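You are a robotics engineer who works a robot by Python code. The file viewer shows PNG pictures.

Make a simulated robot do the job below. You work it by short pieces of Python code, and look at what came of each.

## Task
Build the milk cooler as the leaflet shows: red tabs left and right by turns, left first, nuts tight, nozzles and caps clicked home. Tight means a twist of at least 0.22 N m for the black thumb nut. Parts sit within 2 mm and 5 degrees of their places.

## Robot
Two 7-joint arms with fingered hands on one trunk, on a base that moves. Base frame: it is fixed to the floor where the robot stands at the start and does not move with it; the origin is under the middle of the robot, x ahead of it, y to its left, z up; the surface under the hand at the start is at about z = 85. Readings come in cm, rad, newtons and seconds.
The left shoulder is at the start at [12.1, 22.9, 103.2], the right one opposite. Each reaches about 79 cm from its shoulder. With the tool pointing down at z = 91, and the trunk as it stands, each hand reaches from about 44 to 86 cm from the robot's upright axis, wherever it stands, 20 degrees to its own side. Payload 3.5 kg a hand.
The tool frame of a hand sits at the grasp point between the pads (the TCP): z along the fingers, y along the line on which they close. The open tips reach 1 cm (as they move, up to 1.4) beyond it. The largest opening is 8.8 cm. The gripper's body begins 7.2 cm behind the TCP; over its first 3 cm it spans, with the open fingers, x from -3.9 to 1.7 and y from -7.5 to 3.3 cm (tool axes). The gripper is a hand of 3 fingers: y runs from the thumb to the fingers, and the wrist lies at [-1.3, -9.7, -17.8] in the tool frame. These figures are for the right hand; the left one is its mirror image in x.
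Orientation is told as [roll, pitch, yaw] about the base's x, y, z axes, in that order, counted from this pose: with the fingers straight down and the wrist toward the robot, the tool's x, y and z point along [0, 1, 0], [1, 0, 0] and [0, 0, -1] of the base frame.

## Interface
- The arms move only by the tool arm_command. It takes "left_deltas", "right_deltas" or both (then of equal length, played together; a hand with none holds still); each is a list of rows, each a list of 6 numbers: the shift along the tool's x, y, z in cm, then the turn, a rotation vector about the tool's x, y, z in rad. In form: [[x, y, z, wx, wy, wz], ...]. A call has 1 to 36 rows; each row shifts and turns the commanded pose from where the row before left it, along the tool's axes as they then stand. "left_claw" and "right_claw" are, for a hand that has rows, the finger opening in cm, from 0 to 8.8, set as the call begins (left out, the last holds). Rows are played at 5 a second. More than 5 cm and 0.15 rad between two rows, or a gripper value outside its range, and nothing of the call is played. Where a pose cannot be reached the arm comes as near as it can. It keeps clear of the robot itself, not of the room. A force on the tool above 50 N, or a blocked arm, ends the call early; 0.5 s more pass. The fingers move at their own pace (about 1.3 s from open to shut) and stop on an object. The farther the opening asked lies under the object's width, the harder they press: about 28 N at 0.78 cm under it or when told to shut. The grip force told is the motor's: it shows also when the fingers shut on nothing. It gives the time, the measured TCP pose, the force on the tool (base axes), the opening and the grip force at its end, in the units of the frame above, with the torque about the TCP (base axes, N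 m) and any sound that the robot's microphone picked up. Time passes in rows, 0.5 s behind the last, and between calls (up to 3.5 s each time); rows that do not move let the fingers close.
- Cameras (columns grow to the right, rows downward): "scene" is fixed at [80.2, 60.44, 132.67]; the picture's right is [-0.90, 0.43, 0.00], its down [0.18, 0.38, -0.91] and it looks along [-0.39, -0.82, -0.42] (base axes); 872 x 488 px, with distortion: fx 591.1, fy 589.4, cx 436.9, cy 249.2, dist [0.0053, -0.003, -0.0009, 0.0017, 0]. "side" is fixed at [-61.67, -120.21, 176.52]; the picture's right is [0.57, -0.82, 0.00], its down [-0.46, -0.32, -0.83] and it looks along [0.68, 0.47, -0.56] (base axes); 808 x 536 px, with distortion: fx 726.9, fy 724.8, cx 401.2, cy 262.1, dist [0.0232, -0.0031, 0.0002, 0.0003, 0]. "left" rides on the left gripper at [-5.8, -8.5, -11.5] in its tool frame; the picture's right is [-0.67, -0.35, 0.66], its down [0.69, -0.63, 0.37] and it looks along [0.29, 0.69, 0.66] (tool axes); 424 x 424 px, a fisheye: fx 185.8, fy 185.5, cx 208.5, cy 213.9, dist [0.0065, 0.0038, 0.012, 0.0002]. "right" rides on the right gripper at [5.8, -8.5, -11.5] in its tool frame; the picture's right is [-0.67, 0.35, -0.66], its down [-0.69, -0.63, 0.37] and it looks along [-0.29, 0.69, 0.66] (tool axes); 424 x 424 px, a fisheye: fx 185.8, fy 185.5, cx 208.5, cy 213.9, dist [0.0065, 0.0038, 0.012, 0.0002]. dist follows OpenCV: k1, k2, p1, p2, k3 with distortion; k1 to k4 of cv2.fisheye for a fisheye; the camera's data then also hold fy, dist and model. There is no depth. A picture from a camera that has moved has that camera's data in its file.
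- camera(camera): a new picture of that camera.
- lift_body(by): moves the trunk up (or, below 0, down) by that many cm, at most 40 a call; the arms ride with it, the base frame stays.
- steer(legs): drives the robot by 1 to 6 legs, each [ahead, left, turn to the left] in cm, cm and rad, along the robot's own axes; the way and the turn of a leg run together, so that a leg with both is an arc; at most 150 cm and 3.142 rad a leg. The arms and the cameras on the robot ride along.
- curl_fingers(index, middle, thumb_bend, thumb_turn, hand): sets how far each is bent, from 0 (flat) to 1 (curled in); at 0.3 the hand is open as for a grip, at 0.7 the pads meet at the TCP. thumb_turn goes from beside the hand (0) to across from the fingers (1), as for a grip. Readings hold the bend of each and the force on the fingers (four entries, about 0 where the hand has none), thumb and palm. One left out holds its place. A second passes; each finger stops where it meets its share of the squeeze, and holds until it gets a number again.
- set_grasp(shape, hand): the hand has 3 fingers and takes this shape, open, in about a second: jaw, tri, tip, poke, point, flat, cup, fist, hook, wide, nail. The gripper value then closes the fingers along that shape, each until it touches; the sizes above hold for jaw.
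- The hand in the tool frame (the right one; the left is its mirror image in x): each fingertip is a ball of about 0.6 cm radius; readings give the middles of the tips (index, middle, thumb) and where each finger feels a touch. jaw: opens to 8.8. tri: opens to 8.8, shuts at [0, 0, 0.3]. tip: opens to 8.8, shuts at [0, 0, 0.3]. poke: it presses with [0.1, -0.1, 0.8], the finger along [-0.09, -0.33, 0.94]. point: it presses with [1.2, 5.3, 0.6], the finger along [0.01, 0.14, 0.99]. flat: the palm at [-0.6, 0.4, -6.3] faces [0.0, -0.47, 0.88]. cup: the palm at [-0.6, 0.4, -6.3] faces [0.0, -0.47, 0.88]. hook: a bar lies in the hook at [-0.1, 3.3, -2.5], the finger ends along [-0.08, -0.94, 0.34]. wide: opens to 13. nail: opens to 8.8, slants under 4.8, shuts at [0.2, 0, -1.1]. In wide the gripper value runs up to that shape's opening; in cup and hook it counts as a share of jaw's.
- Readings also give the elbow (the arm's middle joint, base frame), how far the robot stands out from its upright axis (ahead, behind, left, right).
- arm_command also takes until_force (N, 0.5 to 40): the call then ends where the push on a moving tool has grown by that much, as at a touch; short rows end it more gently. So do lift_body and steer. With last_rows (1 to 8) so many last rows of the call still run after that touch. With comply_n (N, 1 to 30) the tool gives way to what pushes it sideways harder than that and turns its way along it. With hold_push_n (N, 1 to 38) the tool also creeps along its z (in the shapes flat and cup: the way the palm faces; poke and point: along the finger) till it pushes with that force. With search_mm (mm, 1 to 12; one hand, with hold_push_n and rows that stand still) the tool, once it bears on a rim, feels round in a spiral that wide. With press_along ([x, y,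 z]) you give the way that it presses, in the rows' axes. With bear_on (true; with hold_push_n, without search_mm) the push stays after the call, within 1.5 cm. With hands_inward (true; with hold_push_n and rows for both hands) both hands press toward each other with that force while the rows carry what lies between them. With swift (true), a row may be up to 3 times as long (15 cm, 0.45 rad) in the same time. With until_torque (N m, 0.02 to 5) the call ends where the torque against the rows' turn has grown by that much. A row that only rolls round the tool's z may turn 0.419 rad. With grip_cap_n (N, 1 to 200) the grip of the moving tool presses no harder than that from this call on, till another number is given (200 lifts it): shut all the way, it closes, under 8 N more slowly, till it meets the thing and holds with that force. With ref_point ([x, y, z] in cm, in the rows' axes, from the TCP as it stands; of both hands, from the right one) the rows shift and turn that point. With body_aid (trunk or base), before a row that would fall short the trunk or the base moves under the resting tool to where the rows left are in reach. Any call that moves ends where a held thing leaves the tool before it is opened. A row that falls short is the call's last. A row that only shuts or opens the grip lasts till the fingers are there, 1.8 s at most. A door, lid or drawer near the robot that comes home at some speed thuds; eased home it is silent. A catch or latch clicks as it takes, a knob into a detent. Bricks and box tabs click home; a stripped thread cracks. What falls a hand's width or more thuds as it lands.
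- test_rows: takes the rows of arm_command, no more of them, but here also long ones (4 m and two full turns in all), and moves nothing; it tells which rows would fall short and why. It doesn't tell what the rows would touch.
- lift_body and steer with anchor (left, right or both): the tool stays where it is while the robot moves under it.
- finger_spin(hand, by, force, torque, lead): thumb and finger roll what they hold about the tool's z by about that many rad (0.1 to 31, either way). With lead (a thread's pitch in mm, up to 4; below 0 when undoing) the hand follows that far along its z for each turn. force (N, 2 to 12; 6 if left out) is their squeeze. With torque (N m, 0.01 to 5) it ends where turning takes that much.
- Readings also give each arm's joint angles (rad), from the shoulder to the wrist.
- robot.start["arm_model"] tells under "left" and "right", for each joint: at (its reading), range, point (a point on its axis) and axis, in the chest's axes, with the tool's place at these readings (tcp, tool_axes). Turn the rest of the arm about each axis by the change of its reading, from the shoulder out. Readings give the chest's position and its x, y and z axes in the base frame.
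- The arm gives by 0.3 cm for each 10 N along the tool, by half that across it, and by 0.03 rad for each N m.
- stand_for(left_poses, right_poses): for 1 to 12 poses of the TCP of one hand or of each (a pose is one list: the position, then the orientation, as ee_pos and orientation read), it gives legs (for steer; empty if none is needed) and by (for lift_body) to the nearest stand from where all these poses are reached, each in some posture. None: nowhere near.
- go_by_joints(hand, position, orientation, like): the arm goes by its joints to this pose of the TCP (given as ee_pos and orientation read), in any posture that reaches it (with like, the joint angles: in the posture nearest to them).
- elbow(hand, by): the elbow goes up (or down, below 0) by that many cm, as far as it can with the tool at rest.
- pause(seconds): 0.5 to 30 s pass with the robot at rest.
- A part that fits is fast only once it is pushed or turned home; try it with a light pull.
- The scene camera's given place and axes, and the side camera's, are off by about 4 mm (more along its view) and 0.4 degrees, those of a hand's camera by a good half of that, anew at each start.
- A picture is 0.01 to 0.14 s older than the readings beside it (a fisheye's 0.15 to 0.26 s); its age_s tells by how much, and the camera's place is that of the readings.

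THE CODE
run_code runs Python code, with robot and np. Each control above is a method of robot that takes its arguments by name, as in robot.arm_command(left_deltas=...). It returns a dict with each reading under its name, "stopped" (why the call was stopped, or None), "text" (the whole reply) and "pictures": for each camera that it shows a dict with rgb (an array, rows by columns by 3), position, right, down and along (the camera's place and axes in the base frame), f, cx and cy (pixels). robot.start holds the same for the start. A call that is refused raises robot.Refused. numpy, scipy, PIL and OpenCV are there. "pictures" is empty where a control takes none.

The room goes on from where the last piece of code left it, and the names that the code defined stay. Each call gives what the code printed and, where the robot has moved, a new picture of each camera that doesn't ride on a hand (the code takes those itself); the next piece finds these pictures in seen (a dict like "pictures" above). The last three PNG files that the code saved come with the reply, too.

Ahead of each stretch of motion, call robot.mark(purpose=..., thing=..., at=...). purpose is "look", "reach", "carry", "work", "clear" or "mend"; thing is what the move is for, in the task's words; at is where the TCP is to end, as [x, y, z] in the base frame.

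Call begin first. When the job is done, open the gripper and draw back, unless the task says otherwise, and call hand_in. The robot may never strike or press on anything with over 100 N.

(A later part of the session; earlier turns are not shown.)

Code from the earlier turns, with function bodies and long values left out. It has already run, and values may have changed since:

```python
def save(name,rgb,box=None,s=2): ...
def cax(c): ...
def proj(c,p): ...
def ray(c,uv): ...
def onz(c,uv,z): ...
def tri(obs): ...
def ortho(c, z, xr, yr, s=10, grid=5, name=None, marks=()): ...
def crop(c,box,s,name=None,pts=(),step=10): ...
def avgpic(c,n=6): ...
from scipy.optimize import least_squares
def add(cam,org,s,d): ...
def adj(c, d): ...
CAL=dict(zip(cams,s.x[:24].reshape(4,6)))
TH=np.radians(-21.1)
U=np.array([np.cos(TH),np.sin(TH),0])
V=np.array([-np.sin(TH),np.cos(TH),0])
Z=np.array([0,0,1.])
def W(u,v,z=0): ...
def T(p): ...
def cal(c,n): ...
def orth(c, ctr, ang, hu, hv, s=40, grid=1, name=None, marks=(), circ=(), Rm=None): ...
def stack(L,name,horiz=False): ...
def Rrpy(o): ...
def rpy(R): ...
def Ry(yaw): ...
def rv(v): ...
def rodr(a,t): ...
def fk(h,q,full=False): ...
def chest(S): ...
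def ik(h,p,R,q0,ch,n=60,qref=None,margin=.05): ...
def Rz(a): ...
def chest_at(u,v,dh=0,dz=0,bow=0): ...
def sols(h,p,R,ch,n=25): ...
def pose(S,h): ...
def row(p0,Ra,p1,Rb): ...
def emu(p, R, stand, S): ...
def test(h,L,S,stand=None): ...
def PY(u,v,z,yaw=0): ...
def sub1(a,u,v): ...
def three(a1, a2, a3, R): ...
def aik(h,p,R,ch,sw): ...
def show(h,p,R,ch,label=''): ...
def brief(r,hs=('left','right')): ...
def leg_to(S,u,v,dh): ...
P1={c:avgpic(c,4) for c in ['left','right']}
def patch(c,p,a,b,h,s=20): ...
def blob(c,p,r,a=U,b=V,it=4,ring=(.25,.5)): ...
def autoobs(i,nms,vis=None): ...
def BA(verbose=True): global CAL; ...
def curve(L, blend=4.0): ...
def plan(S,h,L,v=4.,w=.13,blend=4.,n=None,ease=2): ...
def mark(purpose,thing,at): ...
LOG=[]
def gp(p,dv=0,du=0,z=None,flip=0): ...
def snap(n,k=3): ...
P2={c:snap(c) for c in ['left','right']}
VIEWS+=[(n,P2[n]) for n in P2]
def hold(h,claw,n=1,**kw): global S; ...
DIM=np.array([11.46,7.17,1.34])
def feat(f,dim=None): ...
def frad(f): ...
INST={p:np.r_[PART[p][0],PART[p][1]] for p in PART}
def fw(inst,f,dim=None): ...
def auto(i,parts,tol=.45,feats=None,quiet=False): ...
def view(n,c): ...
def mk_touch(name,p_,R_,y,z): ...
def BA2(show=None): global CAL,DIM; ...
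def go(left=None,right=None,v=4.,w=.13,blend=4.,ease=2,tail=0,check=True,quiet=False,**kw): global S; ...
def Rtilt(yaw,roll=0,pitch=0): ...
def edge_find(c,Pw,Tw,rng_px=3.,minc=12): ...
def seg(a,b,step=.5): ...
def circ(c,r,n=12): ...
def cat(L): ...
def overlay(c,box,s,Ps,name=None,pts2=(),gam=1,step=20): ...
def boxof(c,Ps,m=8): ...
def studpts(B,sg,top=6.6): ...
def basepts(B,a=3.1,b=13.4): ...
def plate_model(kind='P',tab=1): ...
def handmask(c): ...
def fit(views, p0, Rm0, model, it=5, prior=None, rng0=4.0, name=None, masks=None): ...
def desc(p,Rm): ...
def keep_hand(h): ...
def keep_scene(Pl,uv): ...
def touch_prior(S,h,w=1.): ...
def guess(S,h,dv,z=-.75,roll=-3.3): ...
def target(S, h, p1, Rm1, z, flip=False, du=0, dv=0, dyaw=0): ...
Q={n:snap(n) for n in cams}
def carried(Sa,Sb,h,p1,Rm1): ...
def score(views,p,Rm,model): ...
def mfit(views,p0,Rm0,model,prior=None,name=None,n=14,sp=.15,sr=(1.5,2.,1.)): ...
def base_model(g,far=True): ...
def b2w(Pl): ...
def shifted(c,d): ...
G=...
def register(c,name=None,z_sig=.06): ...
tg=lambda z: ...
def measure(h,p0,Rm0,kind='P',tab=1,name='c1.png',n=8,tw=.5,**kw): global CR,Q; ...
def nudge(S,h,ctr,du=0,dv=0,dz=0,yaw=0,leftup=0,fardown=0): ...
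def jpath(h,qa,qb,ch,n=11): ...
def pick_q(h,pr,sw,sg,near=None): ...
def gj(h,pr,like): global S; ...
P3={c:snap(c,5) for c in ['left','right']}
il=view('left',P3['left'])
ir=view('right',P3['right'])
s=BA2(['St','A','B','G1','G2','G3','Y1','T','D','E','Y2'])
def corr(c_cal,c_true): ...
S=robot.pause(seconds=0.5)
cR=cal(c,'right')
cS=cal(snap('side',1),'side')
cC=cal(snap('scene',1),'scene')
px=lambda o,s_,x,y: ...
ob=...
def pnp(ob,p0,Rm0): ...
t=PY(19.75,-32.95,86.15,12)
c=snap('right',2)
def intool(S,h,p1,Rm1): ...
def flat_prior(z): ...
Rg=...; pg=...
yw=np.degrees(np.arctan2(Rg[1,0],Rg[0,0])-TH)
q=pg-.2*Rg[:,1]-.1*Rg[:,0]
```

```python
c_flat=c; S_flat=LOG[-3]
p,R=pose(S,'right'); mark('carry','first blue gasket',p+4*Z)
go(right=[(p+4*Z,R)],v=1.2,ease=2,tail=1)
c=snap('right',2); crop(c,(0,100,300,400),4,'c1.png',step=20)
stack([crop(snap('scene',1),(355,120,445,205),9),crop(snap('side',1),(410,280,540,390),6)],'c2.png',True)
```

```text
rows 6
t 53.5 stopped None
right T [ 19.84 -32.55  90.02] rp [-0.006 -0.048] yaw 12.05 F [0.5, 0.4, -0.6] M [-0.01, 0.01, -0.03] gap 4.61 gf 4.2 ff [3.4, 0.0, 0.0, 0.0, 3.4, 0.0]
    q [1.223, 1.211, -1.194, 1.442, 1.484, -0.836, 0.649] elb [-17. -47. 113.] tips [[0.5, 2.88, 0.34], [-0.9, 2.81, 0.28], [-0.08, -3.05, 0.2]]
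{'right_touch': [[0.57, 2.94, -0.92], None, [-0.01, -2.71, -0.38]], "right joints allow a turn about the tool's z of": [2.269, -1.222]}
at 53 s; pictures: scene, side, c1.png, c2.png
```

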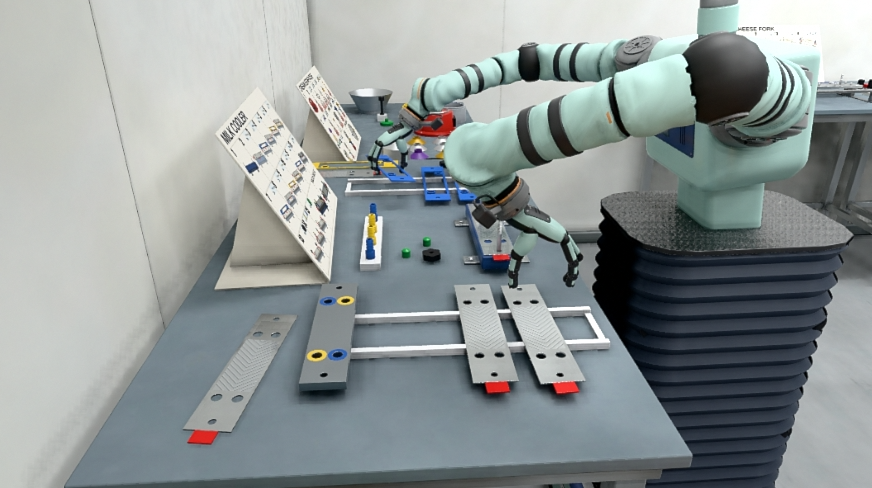

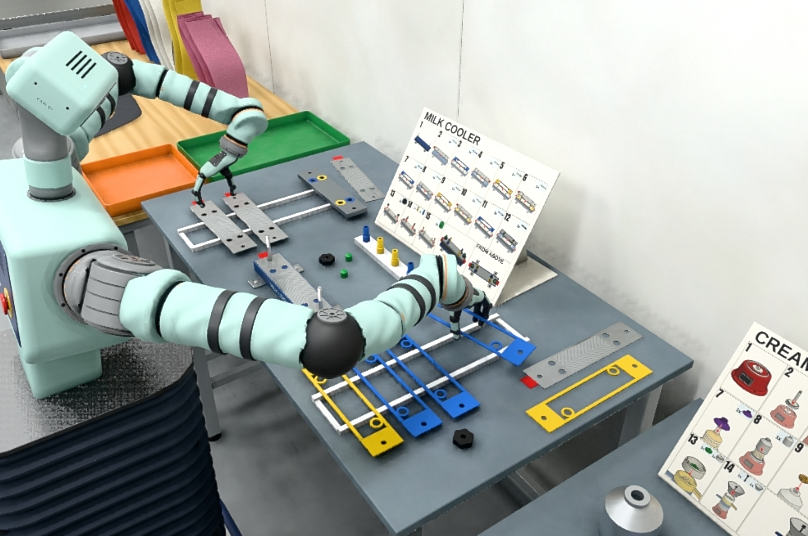

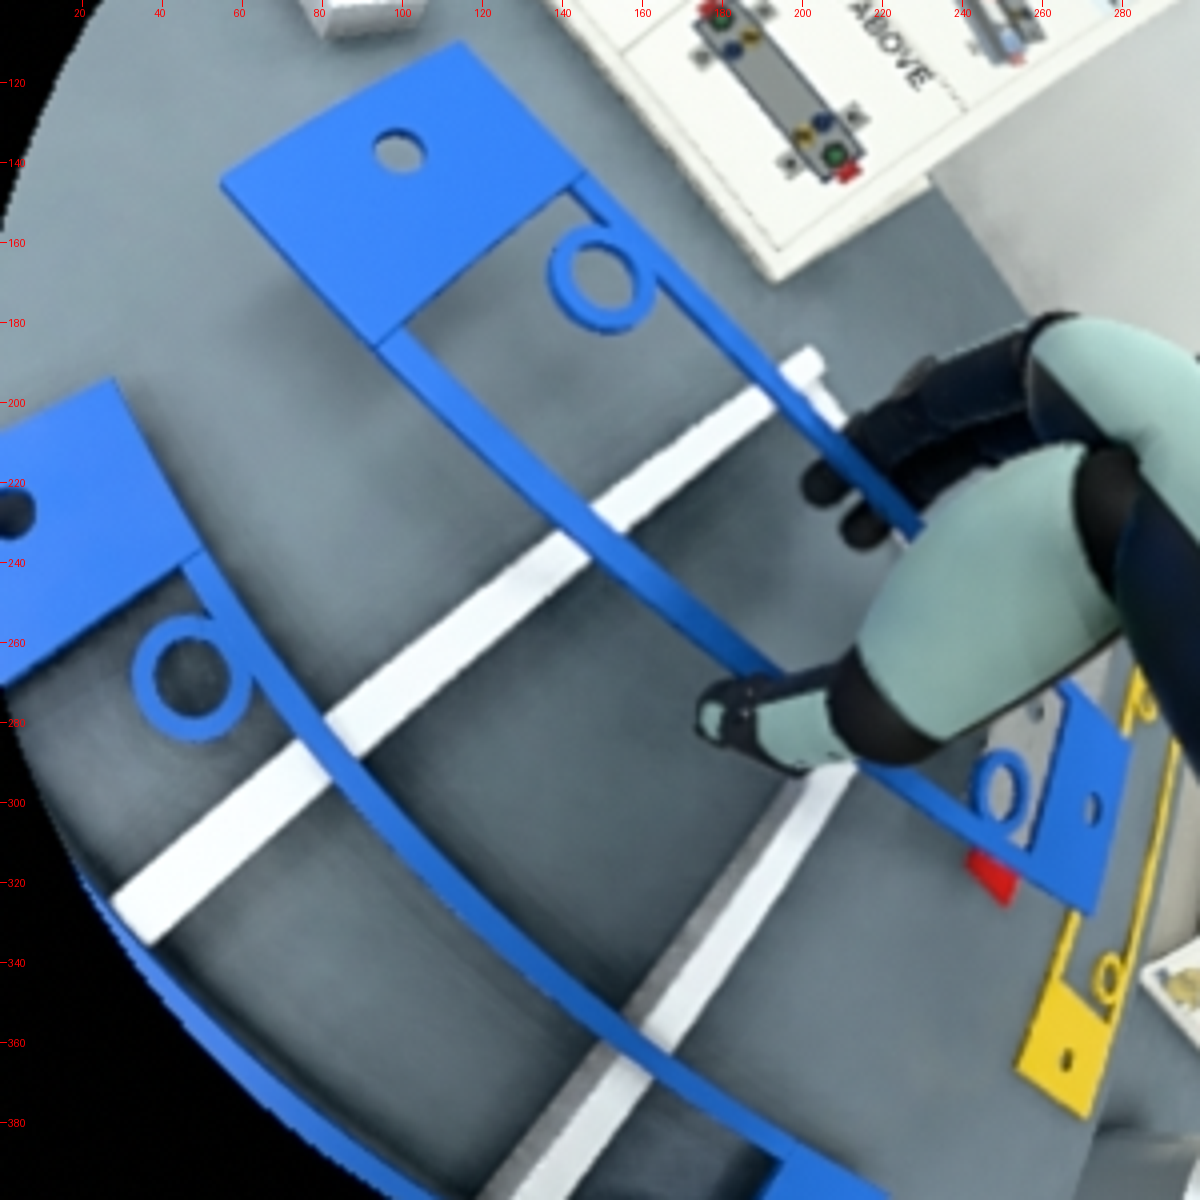

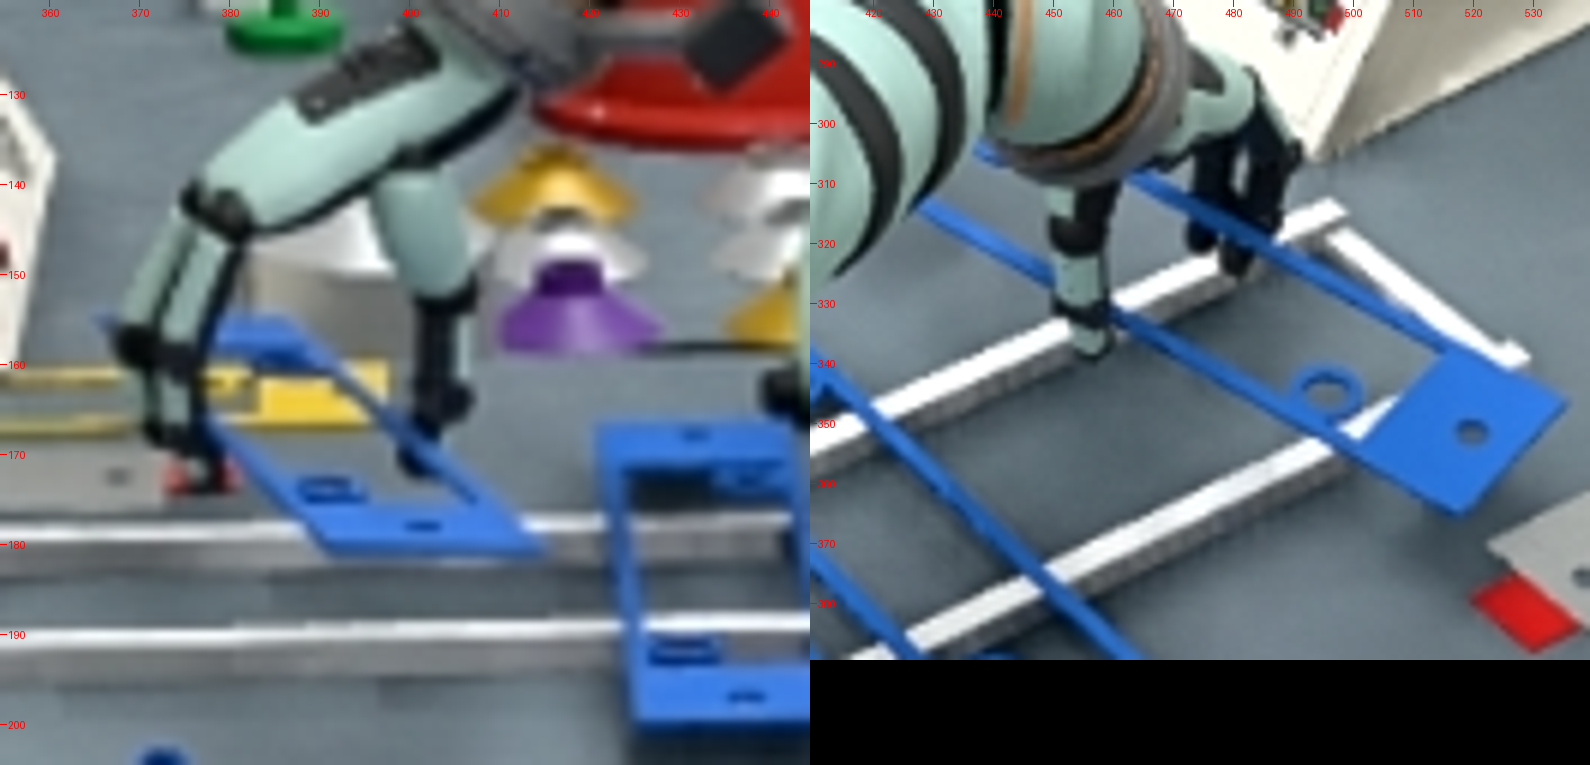

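```python
p,R=pose(S,'right'); t=(W(-.05,-.35,95.3),Rtilt(0,1)); mark('carry','first blue gasket',t[0])
go(right=[(W(17,-30,97.5),Rtilt(9,0)),(W(0,-2.5,97.5),Rtilt(0,1)),t],v=3.,blend=[5,2.5],ease=3,tail=2,right_claw=3.7,grip_cap_n=5)
c=snap('right',2); crop(c,(0,100,320,400),4,'c1.png',step=20)
```

```text
rows 18
t 58.4 stopped None
right T [-0.17 -0.53 95.53] rp [0.007 0.022] yaw 0.53 F [0.4, -1.2, 0.7] M [0.01, 0.02, 0.04] gap 4.55 gf 4.8 ff [4.0, 0.2, 0.0, 0.0, 3.9, 0.0]
    q [1.744, 0.684, -1.464, 2.115, 1.564, -1.838, 2.442] elb [ -7. -30. 120.] tips [[0.5, 2.88, 0.34], [-0.86, 2.69, 0.3], [0.01, -2.91, 0.27]]
{'left_mean force': [-0.3, -0.03, -0.2], 'right_mean force': [-0.13, -0.11, -0.39], 'right_touch': [[0.61, 2.98, -0.92], None, [0.01, -2.82, -0.53]], "right joints allow a turn about the tool's z of": [0.873, -2.967]}
at 58 s; pictures: scene, side, c1.png
```

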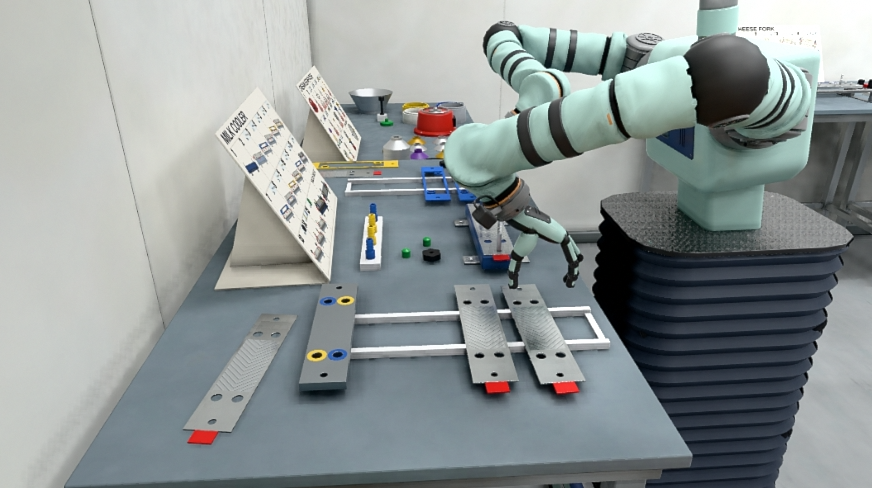

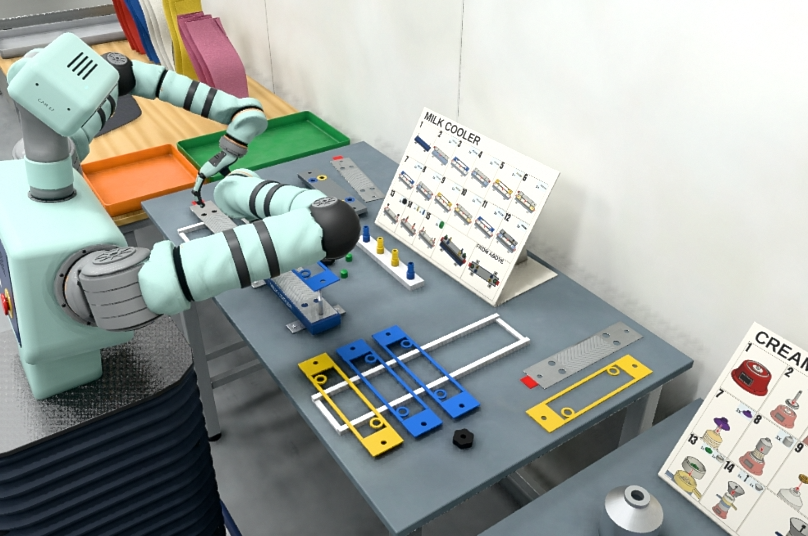

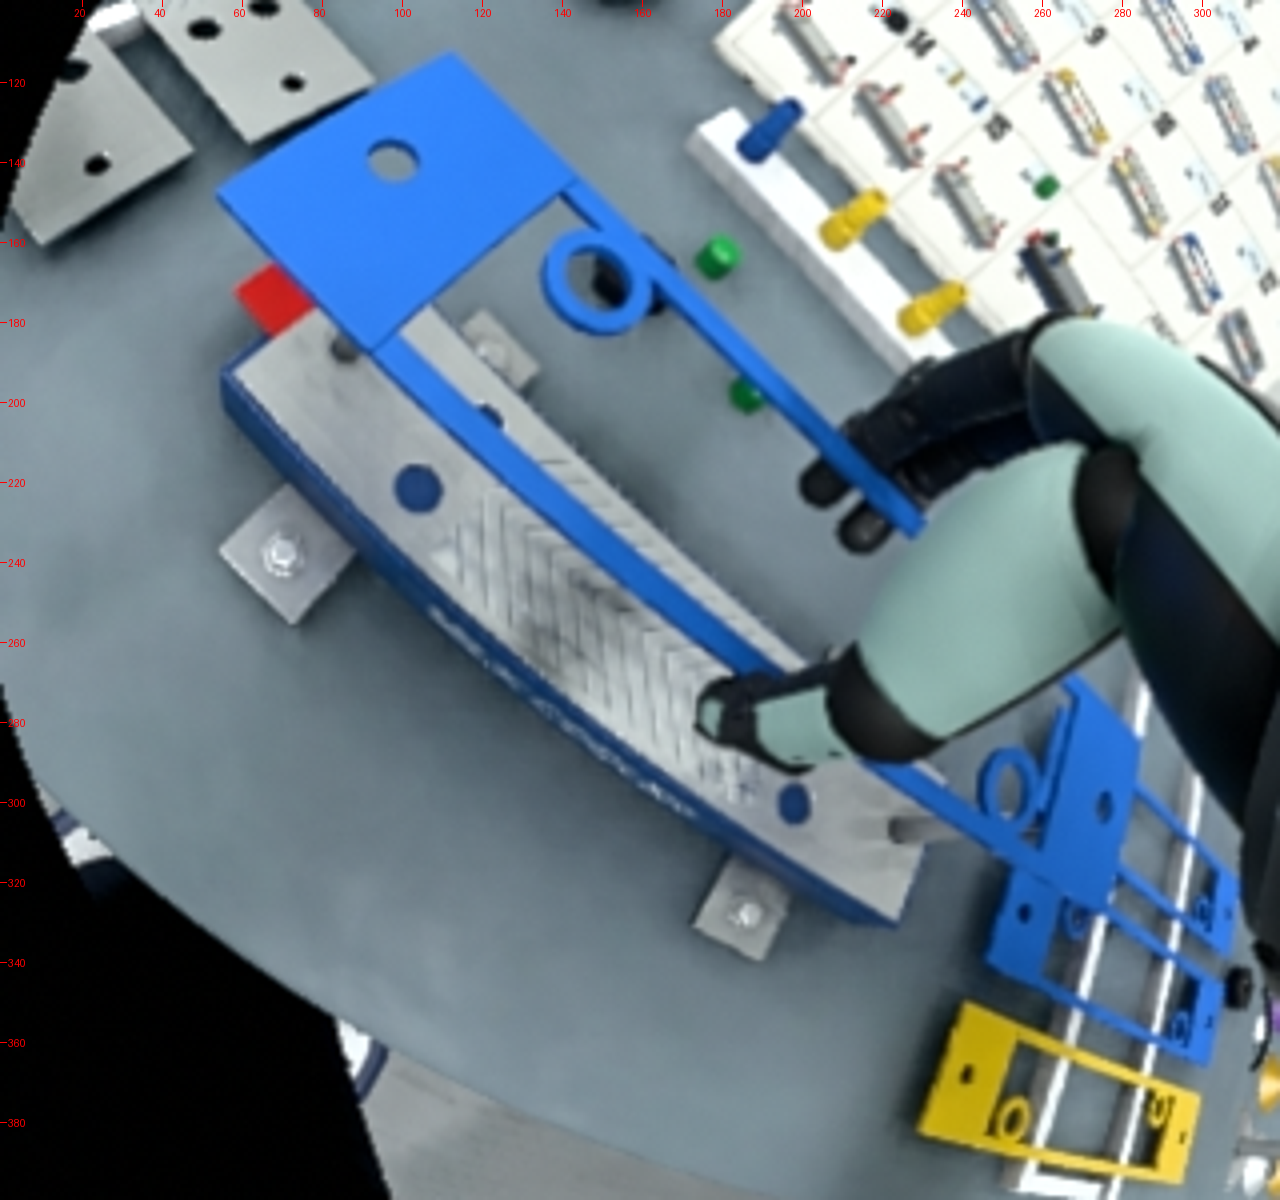

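```python
def sgn_(a,b,n,m):
    a=np.array(a,float);b=np.array(b,float); t=(np.arange(n)+.5)/n
    return a+t[:,None]*(b-a),np.tile((b-a)/np.linalg.norm(b-a),(n,1)),np.tile(np.array(m,float),(n,1))
def hole_(c,r,n=14):
    P_,T_=circ(c,r,n); return P_,T_,(np.array(c,float)-P_)/r
def thick_model(kind,g,tab=1):
    w,l,ww,wl,th,r=g; L=[sgn_((e*w,l,0),(e*w,-l,0),52,(e,0,0)) for e in (1,-1)]
    for e in (1,-1):
        L+=[sgn_((w-.15,e*l,0),(.15-w,e*l,0),18,(0,e,0)),hole_((0,e*DIM[0],0),r)]
        if kind=='G': L+=[sgn_((ww-.3,e*wl,0),(.3-ww,e*wl,0),10,(0,-e,0)),sgn_((e*ww,5.5,0),(e*ww,-5.5,0),22,(-e,0,0))]
    return [np.concatenate([x[k] for x in L]) for k in range(3)]+[th]
def silh(M,c,p,Rm):
    Pl,Tl,Nl,th=M; cl_=(c['position']-p)@Rm; vis=((cl_-Pl)*Nl).sum(1)>0
    return Pl+np.where(vis,-.5,.5)[:,None]*th*Z,Tl
GD=np.array([2.9,13.1,2.25,8.9,.25,.46])
fl=[(cal(c_flat,'right'),pg.copy(),np.arctan2(Rg[1,0],Rg[0,0]),keep_hand('right')),
    (adj(P3['right'],CAL['right']+s.N[ir]),INST['G2'][:3].copy(),INST['G2'][3],None),(adj(P2['right'],CAL['right']+s.N[7]),INST['Y1'][:3].copy(),INST['Y1'][3],None),
    (adj(P1['right'],CAL['right']+s.N[5]),INST['G1'][:3].copy(),INST['G1'][3],None)]
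xx=np.concatenate([np.r_[f[1],f[2]] for f in fl]); xx[2]=86.42
for it in range(4):
    E=[]
    for k,(c_,_,_,kp) in enumerate(fl):
        x=xx[4*k:4*k+4]; Pl,Tl=silh(thick_model('G',GD),c_,x[:3],Rz(x[3])); Pw=x[:3]+Pl@Rz(x[3]).T
        e,n,ok,g=edge_find(c_,Pw,Tl@Rz(x[3]).T,2.5 if it<2 else 1.5)
        if kp: ok&=kp(Pl,None)
        E.append((e,n,ok))
    def res(y):
        r=[[(y[0]-2.9)/.1,(y[1]-13.1)/.1],(y[8::4]-86.42)/.05]
        for k,(c_,_,_,kp) in enumerate(fl):
            x=y[6+4*k:10+4*k]; Pl,_=silh(thick_model('G',y[:6]),c_,x[:3],Rz(x[3])); e,n,ok=E[k]
            r.append((((proj(c_,x[:3]+Pl@Rz(x[3]).T)-e)*n).sum(1)/.3)[ok])
        return np.concatenate(r)
    r_=least_squares(res,np.r_[GD,xx],loss='cauchy',f_scale=1.5); GD=r_.x[:6]; xx=r_.x[6:]
print(GD,xx[2::4],np.median(np.abs(r_.fun))*.3)
GM=lambda c_,p,Rm: silh(thick_model('G',GD),c_,p,Rm)
c_=fl[0][0]; a,b=mfit([(c_,1,keep_hand('right'))],xx[:3],Rz(xx[3]),GM(c_,xx[:3],Rz(xx[3])),None,None,n=3)
def register(c,name=None,feats=(),z_sig=.1):
    Pl,Tl=base_model(G,False); Pl,Tl=Pl[:48],Tl[:48]; Pw=b2w(Pl); d=np.zeros(6); ob=[]
    for p_,f_ in feats:
        x=fw(INST[p_],f_); q=blob(c,x,frad(f_))
        if q is not None and q[1]>5*q[2] and q[1]>50 and np.linalg.norm(q[4]-x)<.45 and abs(q[3]-frad(f_))<.17: ob.append((x,q[0]))
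    for it in range(4):
        e,n,ok,g=edge_find(adj(c,d),Pw,Tl@Rz(INST['St'][3]).T,3 if it<2 else 1.5,8)
        def res(x):
            a=adj(c,x); r=[(((proj(a,Pw)-e)*n).sum(1)/.6)[ok],x/np.array([.1,.1,.1,.0025,.0025,.0025])]
            return np.concatenate(r+[(proj(a,X_)-uv)/.35 for X_,uv in ob])
        d=least_squares(res,d,loss='cauchy',f_scale=2,x_scale=[1,1,1,.03,.03,.03]).x
    a=adj(c,d); dd=a['position']-c['position']
    print('camera shift u,v,z',round(dd@U,3),round(dd@V,3),round(dd[2],3),'rot mrad',(d[3:]*1000).round(1),ok.sum(),len(ob))
    if name: overlay(a,boxof(c,Pw),4,Pw,name,e[ok],gam=.7)
    return a
def measure(h,p0,Rm0,kind='P',tab=1,name='c1.png',n=8,tw=.4,feats=(),**kw):
    global Q,CR
    Q={h:snap(h)}; CR=register(cal(Q[h],h),feats=feats)
    d=CR['position']-cal(Q[h],h)['position']; tp=touch_prior(S,h,tw)
    model=GM(CR,p0,Rm0) if kind=='G' else plate_model(kind,tab)
    p1,Rm1=mfit([(CR,1,keep_hand(h))],p0+d,Rm0,model,(lambda c,Rm:tp(c-d,Rm)) if tp else None,name,n=n,**kw)
    er=[T(p1+k*DIM[0]*Rm1[:,1]*np.sign(Rm1[:,1]@V))[:2]-T(fw(INST['St'],f_))[:2] for k,f_ in ((1,'L'),(-1,'R'))]; print('hole errors',er)
    return p1,Rm1
p0,Rm0=guess(S,'right',-.3,-.75,-4)
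p1,Rm1=measure('right',p0,Rm0,'G',feats=[('A','R'),('B','R'),('B','Rn'),('Y1','L'),('G1','L')],n=12); intool(S,'right',p1,Rm1)
```

```text
[ 2.903 12.985  2.29   8.969  0.022  0.455] [86.424 86.4   86.438 86.419] 0.09101650736198157
scores [143, 143, 143]
centre [ 19.731 -32.701  86.429] holes [ 17.229 -21.49   86.437] [ 22.233 -43.912  86.42 ] yaw 12.58  left-up 0.04  far-down 0.11
fit 0.11 [157]
camera shift u,v,z 0.047 0.219 -0.06 rot mrad [ 0.4  0.  -1.5] 48 4
scores [123, 122, 122, 122, 122, 122, 122, 122, 77, 77, 77, 77]
centre [-0.189 -0.477 96.384] holes [-0.903 10.979 96.811] [  0.526 -11.934  95.957] yaw 3.57  left-up 2.13  far-down -3.02
fit 0.21 [152]
hole errors [array([-0.969, -0.418]), array([ 0.497, -0.358])]
in tool: centre [ 0.056 -0.036 -0.853] long axis [ 0.998 -0.054 -0.029] across [ 0.051  0.996 -0.074]
at 58 s; pictures: c1.png
```

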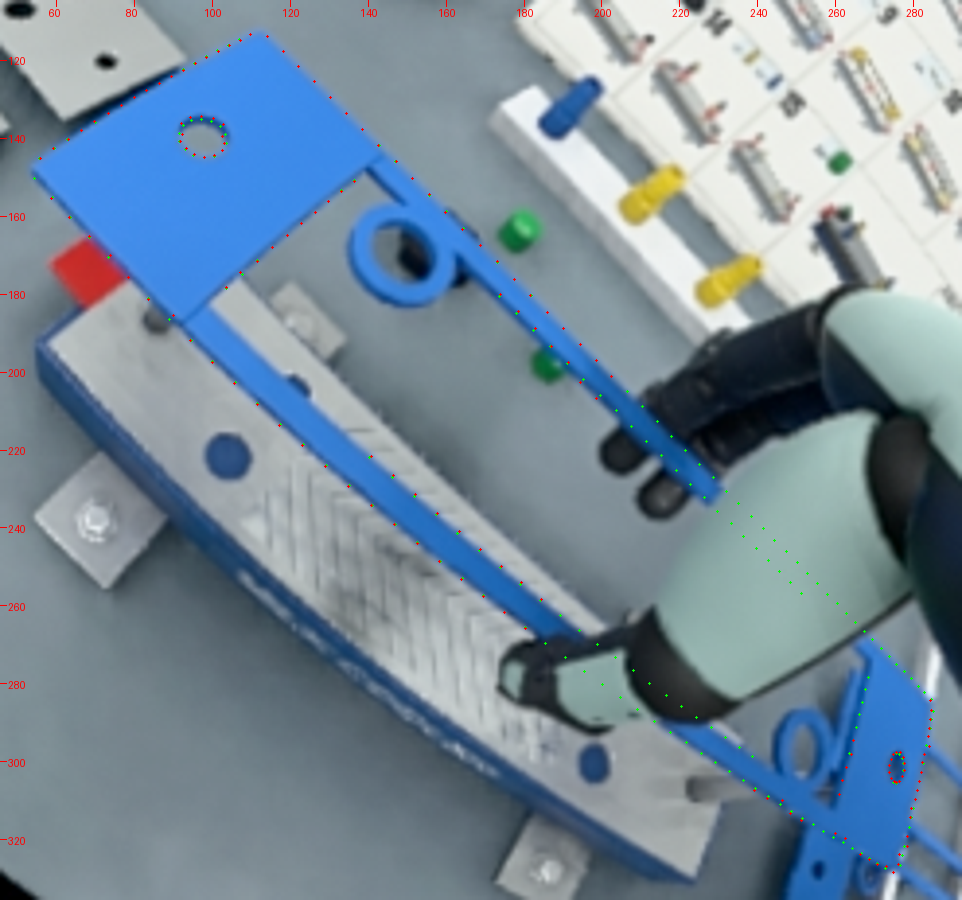

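```python
def GM(c_,p,Rm):
    Pl,Tl,Nl,th=thick_model('G',GD); vis=(((c_['position']-p)@Rm-Pl)*Nl).sum(1)>0
    return Pl[~vis],Tl[~vis]
a,b=mfit([(CR,1,keep_hand('right'))],p1,Rm1,GM(CR,p1,Rm1),None,'c1.png',n=3,sp=.05,sr=(.3,.3,.3))
def pmodel(g,tab=1):
    w,l,r,rp,th=g; L=[sgn_((e*w,l,0),(e*w,-l,0),52,(e,0,0)) for e in (1,-1)]
    for e in (1,-1):
        if e==tab: L+=[sgn_((k*(w-.12),e*l,0),(k*1.7,e*l,0),4,(0,e,0)) for k in (1,-1)]+[sgn_((1.25,e*(l+2.15),0),(-1.25,e*(l+2.15),0),0 or 1,(0,e,0))][:0]
        else: L.append(sgn_((w-.15,e*l,0),(.15-w,e*l,0),18,(0,e,0)))
        L+=[hole_((0,e*DIM[0],0),r)]+[hole_((k*DIM[2],e*DIM[1],0),rp) for k in (1,-1)]
    return [np.concatenate([x[k] for x in L]) for k in range(3)]+[th]
PD=np.array([2.9,13.0,.455,.68,.05])
fl=[(adj(VIEWS[i][1],CAL['left']+s.N[i]),nm) for i,nm in [(il,'A'),(il,'B'),(6,'B'),(6,'C'),(8,'Ch')]]
xx=np.concatenate([INST[f[1]] for f in fl])
for it in range(4):
    E=[]
    for k,(c_,_) in enumerate(fl):
        x=xx[4*k:4*k+4]; Pl,Tl=silh(pmodel(PD),c_,x[:3],Rz(x[3])); e,n,ok,g=edge_find(c_,x[:3]+Pl@Rz(x[3]).T,Tl@Rz(x[3]).T,2.5 if it<2 else 1.5); E.append((e,n,ok))
    def res(y):
        r=[(y[7::4]-86.3)/.05]
        for k,(c_,_) in enumerate(fl):
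            x=y[5+4*k:9+4*k]; Pl,_=silh(pmodel(y[:5]),c_,x[:3],Rz(x[3])); e,n,ok=E[k]; r.append((((proj(c_,x[:3]+Pl@Rz(x[3]).T)-e)*n).sum(1)/.3)[ok])
        return np.concatenate(r)
    r_=least_squares(res,np.r_[PD,xx],loss='cauchy',f_scale=1.5); PD=r_.x[:5]; xx=r_.x[5:]
print(PD,xx[2::4],np.median(np.abs(r_.fun))*.3)
```

```text
scores [75, 75, 75]
centre [-0.166 -0.484 96.393] holes [-0.877 10.972 96.823] [  0.544 -11.941  95.963] yaw 3.55  left-up 2.15  far-down -2.42
fit 0.07 [82]
[ 2.916 12.992  0.422  0.647  0.111] [86.29  86.284 86.283 86.271 86.242] 0.09244223743087622
at 58 s; pictures: c1.png
```

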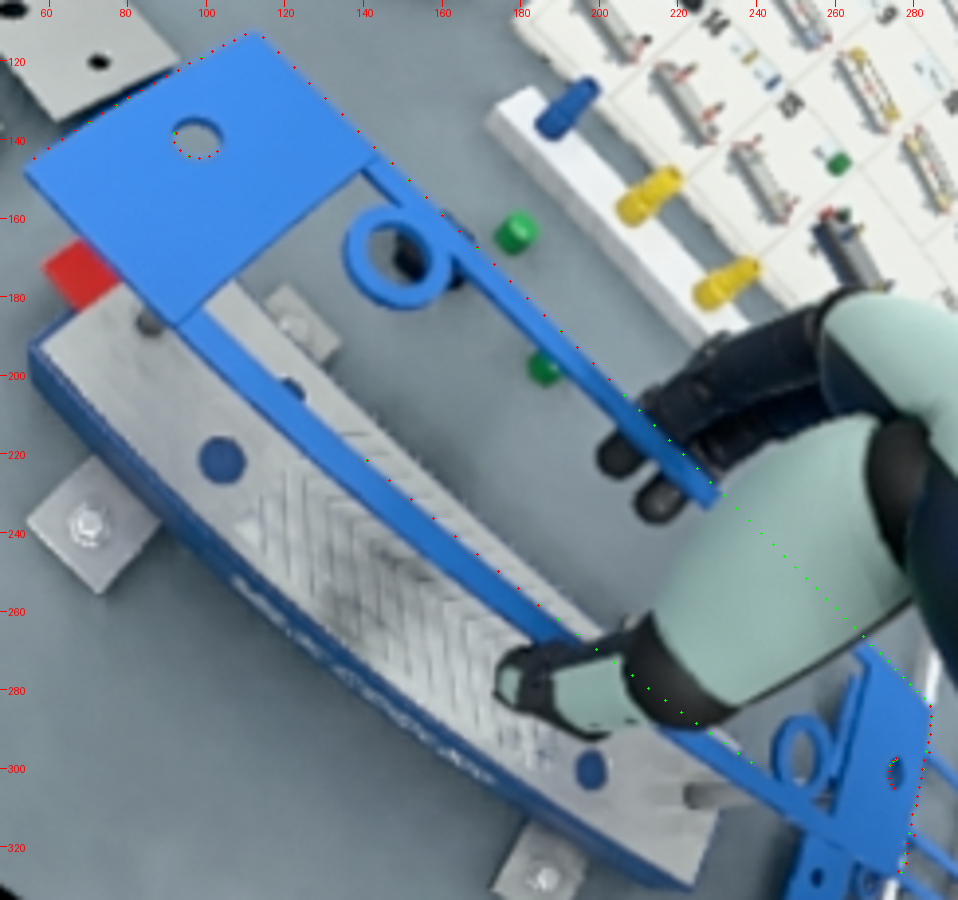

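```python
def PM(c_,p,Rm,tab=1): return silh(pmodel(PD,tab),c_,p,Rm)
def measure(h,p0,Rm0,kind='P',tab=1,name='c1.png',n=8,tw=.3,feats=(),**kw):
    global Q,CR
    Q={h:snap(h)}; CR=register(cal(Q[h],h),feats=feats)
    d=CR['position']-cal(Q[h],h)['position']; tp=touch_prior(S,h,tw)
    model=GM(CR,p0,Rm0) if kind=='G' else TM(CR,p0,Rm0) if kind=='T' else PM(CR,p0,Rm0,tab)
    p1,Rm1=mfit([(CR,1,keep_hand(h))],p0+d,Rm0,model,(lambda c,Rm:tp(c-d,Rm)) if tp else None,name,n=n,**kw)
    er=[(T(p1+k*DIM[0]*Rm1[:,1])[:2]-T(fw(INST['St'],f_))[:2]).round(2) for k,f_ in ((1,'L'),(-1,'R'))]; print('hole errors',er)
    return p1,Rm1
FR=[('A','R'),('B','R'),('B','Rn'),('Y1','L'),('G1','L')]
p1,Rm1=a,b; Sa=S; t=target(S,'right',p1,Rm1,95.5); mark('carry','first blue gasket',t[0])
go(right=[t],v=.4,w=.04,ease=1,tail=2)
p1,Rm1=measure('right',*carried(Sa,S,'right',p1,Rm1),'G',feats=FR)
```

```text
rows 4
t 59.7 stopped None
right T [ 0.04 -0.31 94.71] rp [-0.033  0.06 ] yaw -3.37 F [0.1, 0.3, -0.1] M [0.01, 0.01, -0.01] gap 4.55 gf 5.6 ff [4.0, 0.1, 0.0, 0.0, 4.0, 0.0]
    q [1.768, 0.628, -1.494, 2.044, 1.642, -1.868, 2.484] elb [ -6. -29. 120.] tips [[0.5, 2.88, 0.34], [-0.86, 2.69, 0.3], [0.01, -2.91, 0.27]]
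{'left_mean force': [0.34, -0.02, 0.05], 'right_mean force': [0.17, 0.55, -0.17], 'right_touch': [[0.64, 2.99, -0.89], None, [0.02, -2.86, -0.54]], "right joints allow a turn about the tool's z of": [0.873, -2.793]}
camera shift u,v,z 0.063 -0.051 -0.174 rot mrad [-0.   0.4 -2.9] 48 3
scores [71, 71, 71, 71, 71, 71, 71, 71]
centre [ 0.151 -0.123 95.514] holes [ 0.188 11.364 95.478] [  0.114 -11.61   95.551] yaw -0.18  left-up -0.18  far-down -0.54
fit 0.07 [77]
hole errors [array([ 0.12, -0.03]), array([ 0.09, -0.03])]
at 60 s; pictures: scene, side, c1.png
```

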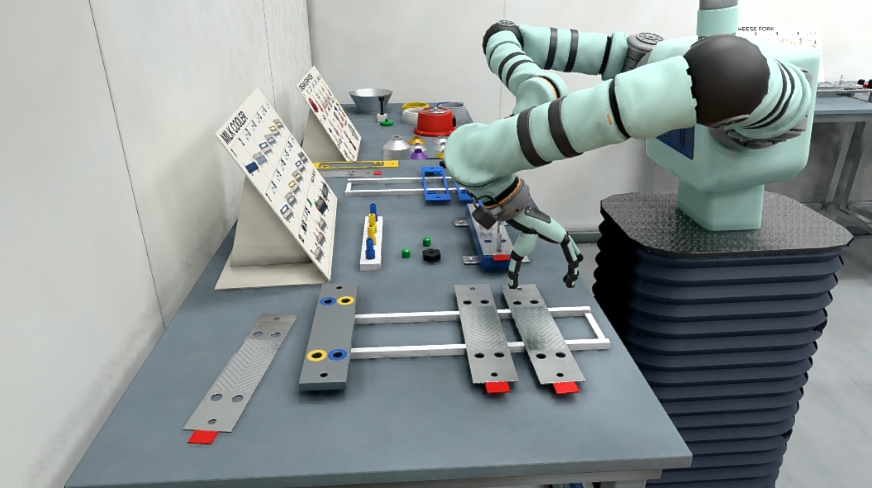

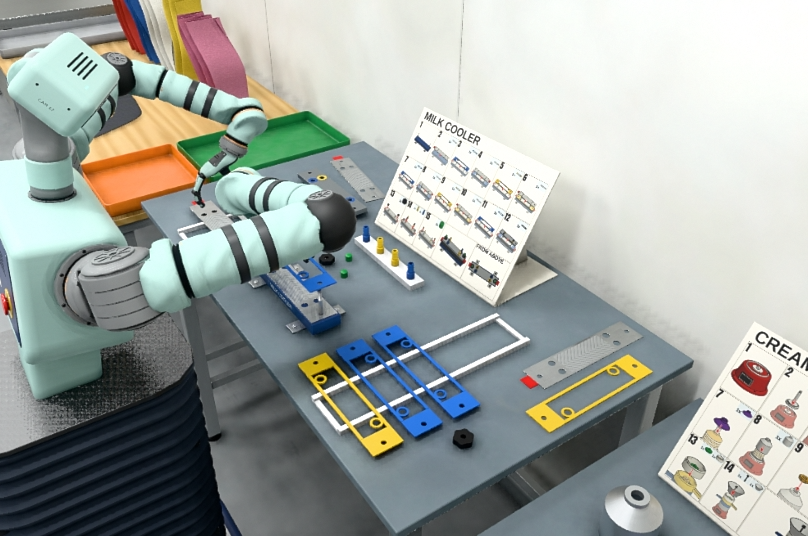

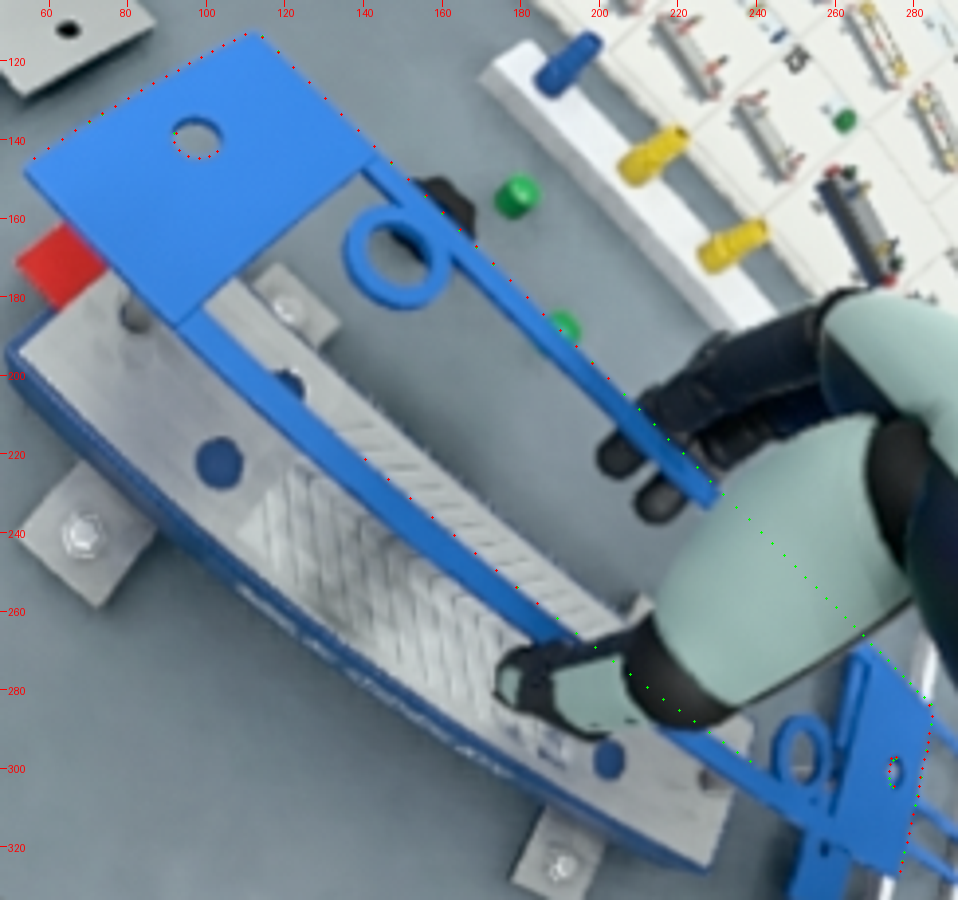

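```python
Sa=S; a=nudge(S,'right',p1,-.09,.02,-.35,.05); b=nudge(S,'right',p1,-.09,.02,-1.7,.05); mark('carry','first blue gasket',b[0])
go(right=[a,b],v=.35,blend=.1,ease=1,tail=1,until_force=4)
p2,Rm2=measure('right',*carried(Sa,S,'right',p1,Rm1),'G',feats=FR,n=14,sr=(3,1,.5))
```

```text
rows 6
t 61.4 stopped None
right T [-0.15 -0.26 92.95] rp [-0.034  0.058] yaw -3.37 F [-0.4, 0.3, -0.9] M [-0.02, 0.0, -0.02] gap 4.55 gf 4.9 ff [4.0, 0.1, 0.0, 0.0, 3.9, 0.0]
    q [1.735, 0.613, -1.517, 2.039, 1.593, -1.857, 2.494] elb [ -6. -28. 119.] tips [[0.5, 2.88, 0.34], [-0.86, 2.69, 0.3], [0.01, -2.91, 0.27]]
{'right_touch': [[0.61, 3.02, -0.97], None, [0.02, -2.85, -0.43]], "right joints allow a turn about the tool's z of": [0.873, -2.967]}
camera shift u,v,z -0.029 0.053 -0.087 rot mrad [ 0.2 -0.7 -1.6] 48 2
scores [67, 67, 67, 67, 67, 67, 67, 67, 67, 62, 61, 41, 40, 38]
centre [-0.069 -0.234 94.065] holes [-0.026 11.252 93.911] [ -0.112 -11.719  94.22 ] yaw -0.21  left-up -0.77  far-down 0.28
fit 0.15 [78]
hole errors [array([-0.09, -0.15]), array([-0.14, -0.14])]
at 61 s; pictures: scene, side, c1.png
```

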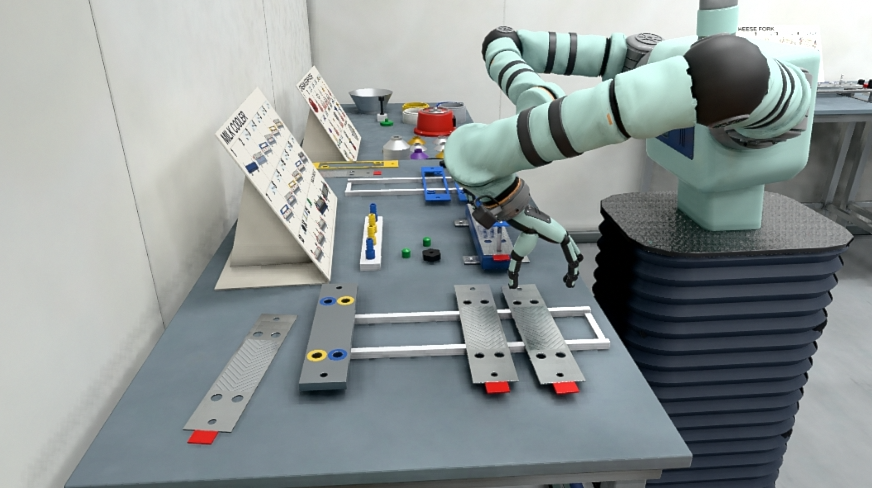

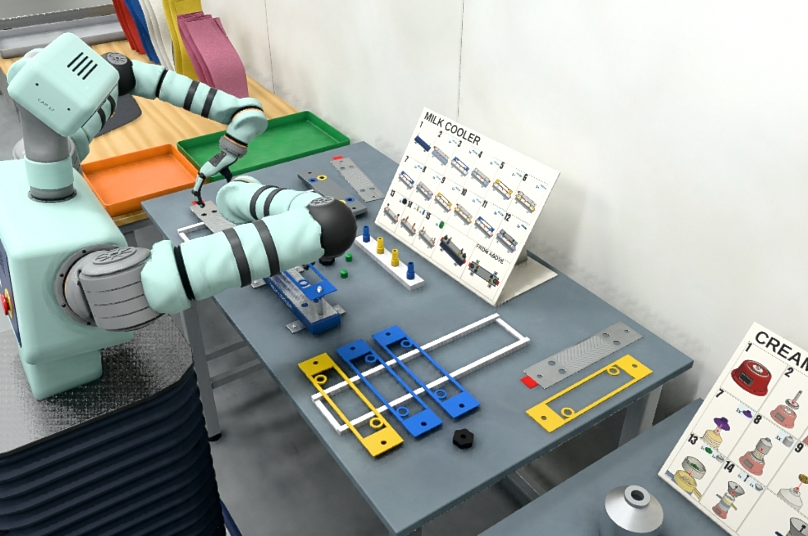

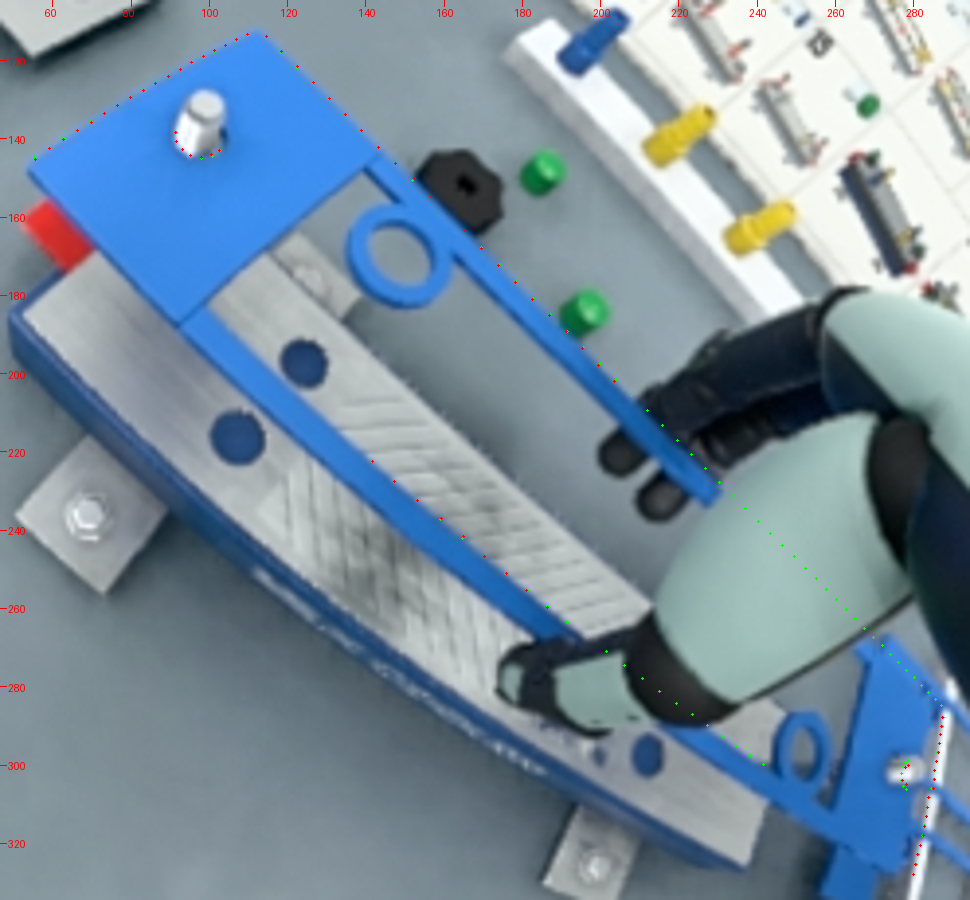

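```python
def lower(h,z,v=1.2):
    p,R=pose(S,h); q=p.copy(); q[2]=z; return go(**{h:[(q,R)]},v=v,ease=1,until_force=5)
def go2(pre=0,claws={},**kw):
    # as go, with 'pre' still rows first (lets the fingers open)
    global S
    v=kw.pop('v',4.);w=kw.pop('w',.13);blend=kw.pop('blend',4.);ease=kw.pop('ease',2);tail=kw.pop('tail',0)
    D={h:kw.pop(h) for h in ('left','right') if h in kw}
    n=max(len(plan(S,h,L,v,w,blend,ease=ease)) for h,L in D.items())
    rows={h+'_deltas':[[0.]*6]*pre+plan(S,h,L,v,w,blend,n,ease)+[[0.]*6]*tail for h,L in D.items()}
    t=robot.test_rows(**rows)['text']
    if 'would fall short: row' in t: print('NOT MOVED:',t); raise RuntimeError('short')
    S=robot.arm_command(**rows,**kw); LOG.append(S); print('rows',n); brief(S,list(D))
    if S['stopped'] and 'until_force' not in kw: raise RuntimeError(S['stopped'])
mark('carry','first blue gasket',W(0,-.2,89.3)); lower('right',89.3)
fA=corr(cal(P3['left'],'left'),adj(P3['left'],CAL['left']+s.N[il]))
mark('clear','first blue gasket',pose(S,'right')[0]); hold('right',6.6,n=1)
p,R=pose(S,'right'); tY=gp('Y1',-.25,-.2,z=92)
print(test('right',[(p+8*Z,R),PY(-5,-25,97),tY,gp('Y1',z=86.2),gp('Y1',z=97),PY(0,0,97),PY(0,0,89)],S)['text'])
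crop(snap('right',1),(0,100,320,400),3,'c1.png',step=20)
```

```text
rows 5
t 63.3 stopped None
right T [-0.05 -0.37 89.32] rp [-0.033  0.054] yaw -3.31 F [0.1, -0.5, 3.1] M [-0.01, -0.15, -0.02] gap 4.19 gf 4.5 ff [7.9, 0.3, 0.0, 0.0, 4.6, 0.0]
    q [1.663, 0.579, -1.56, 2.012, 1.484, -1.831, 2.501] elb [ -6. -28. 116.] tips [[0.6, 2.64, 0.27], [-0.87, 2.48, 0.32], [0.0, -2.8, 0.14]]
{'right_touch': [[0.68, 2.93, 0.55], None, [0.12, -2.85, -1.17]], "right joints allow a turn about the tool's z of": [0.698, -3.142]}
t 65.5 stopped None
right T [-0.03 -0.39 89.31] rp [-0.033  0.054] yaw -3.31 F [0.0, 0.3, 0.1] M [0.07, 0.01, -0.02] gap 6.52 gf 0.0 ff [0.0, 0.0, 0.1, 0.0, 0.1, 0.0]
    q [1.665, 0.578, -1.56, 2.012, 1.485, -1.833, 2.503] elb [ -6. -28. 116.] tips [[0.47, 3.83, 0.27], [-0.87, 4.0, 0.33], [0.01, -3.96, 0.27]]
{'left_mean force': [-0.03, -0.22, -0.16], 'right_mean force': [-0.08, 0.26, 0.72], "right joints allow a turn about the tool's z of": [0.698, -3.142]}
right hand would fall short: row 2, 3, 4, 6, 7 (row 2: joint 4, 6 at its end (1 is at the shoulder); short by 5.3 cm and 0.017 rad; another posture of the arm reaches the last pose; with body_aid the robot looks for a place from which the rows are in reach)
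right fingertips at the last pose, as now bent (base frame): [[29.7, -33.2, 88.6], [29.3, -34.6, 88.6], [22.2, -30.8, 88.7]]
at 66 s; pictures: scene, side, c1.png
```

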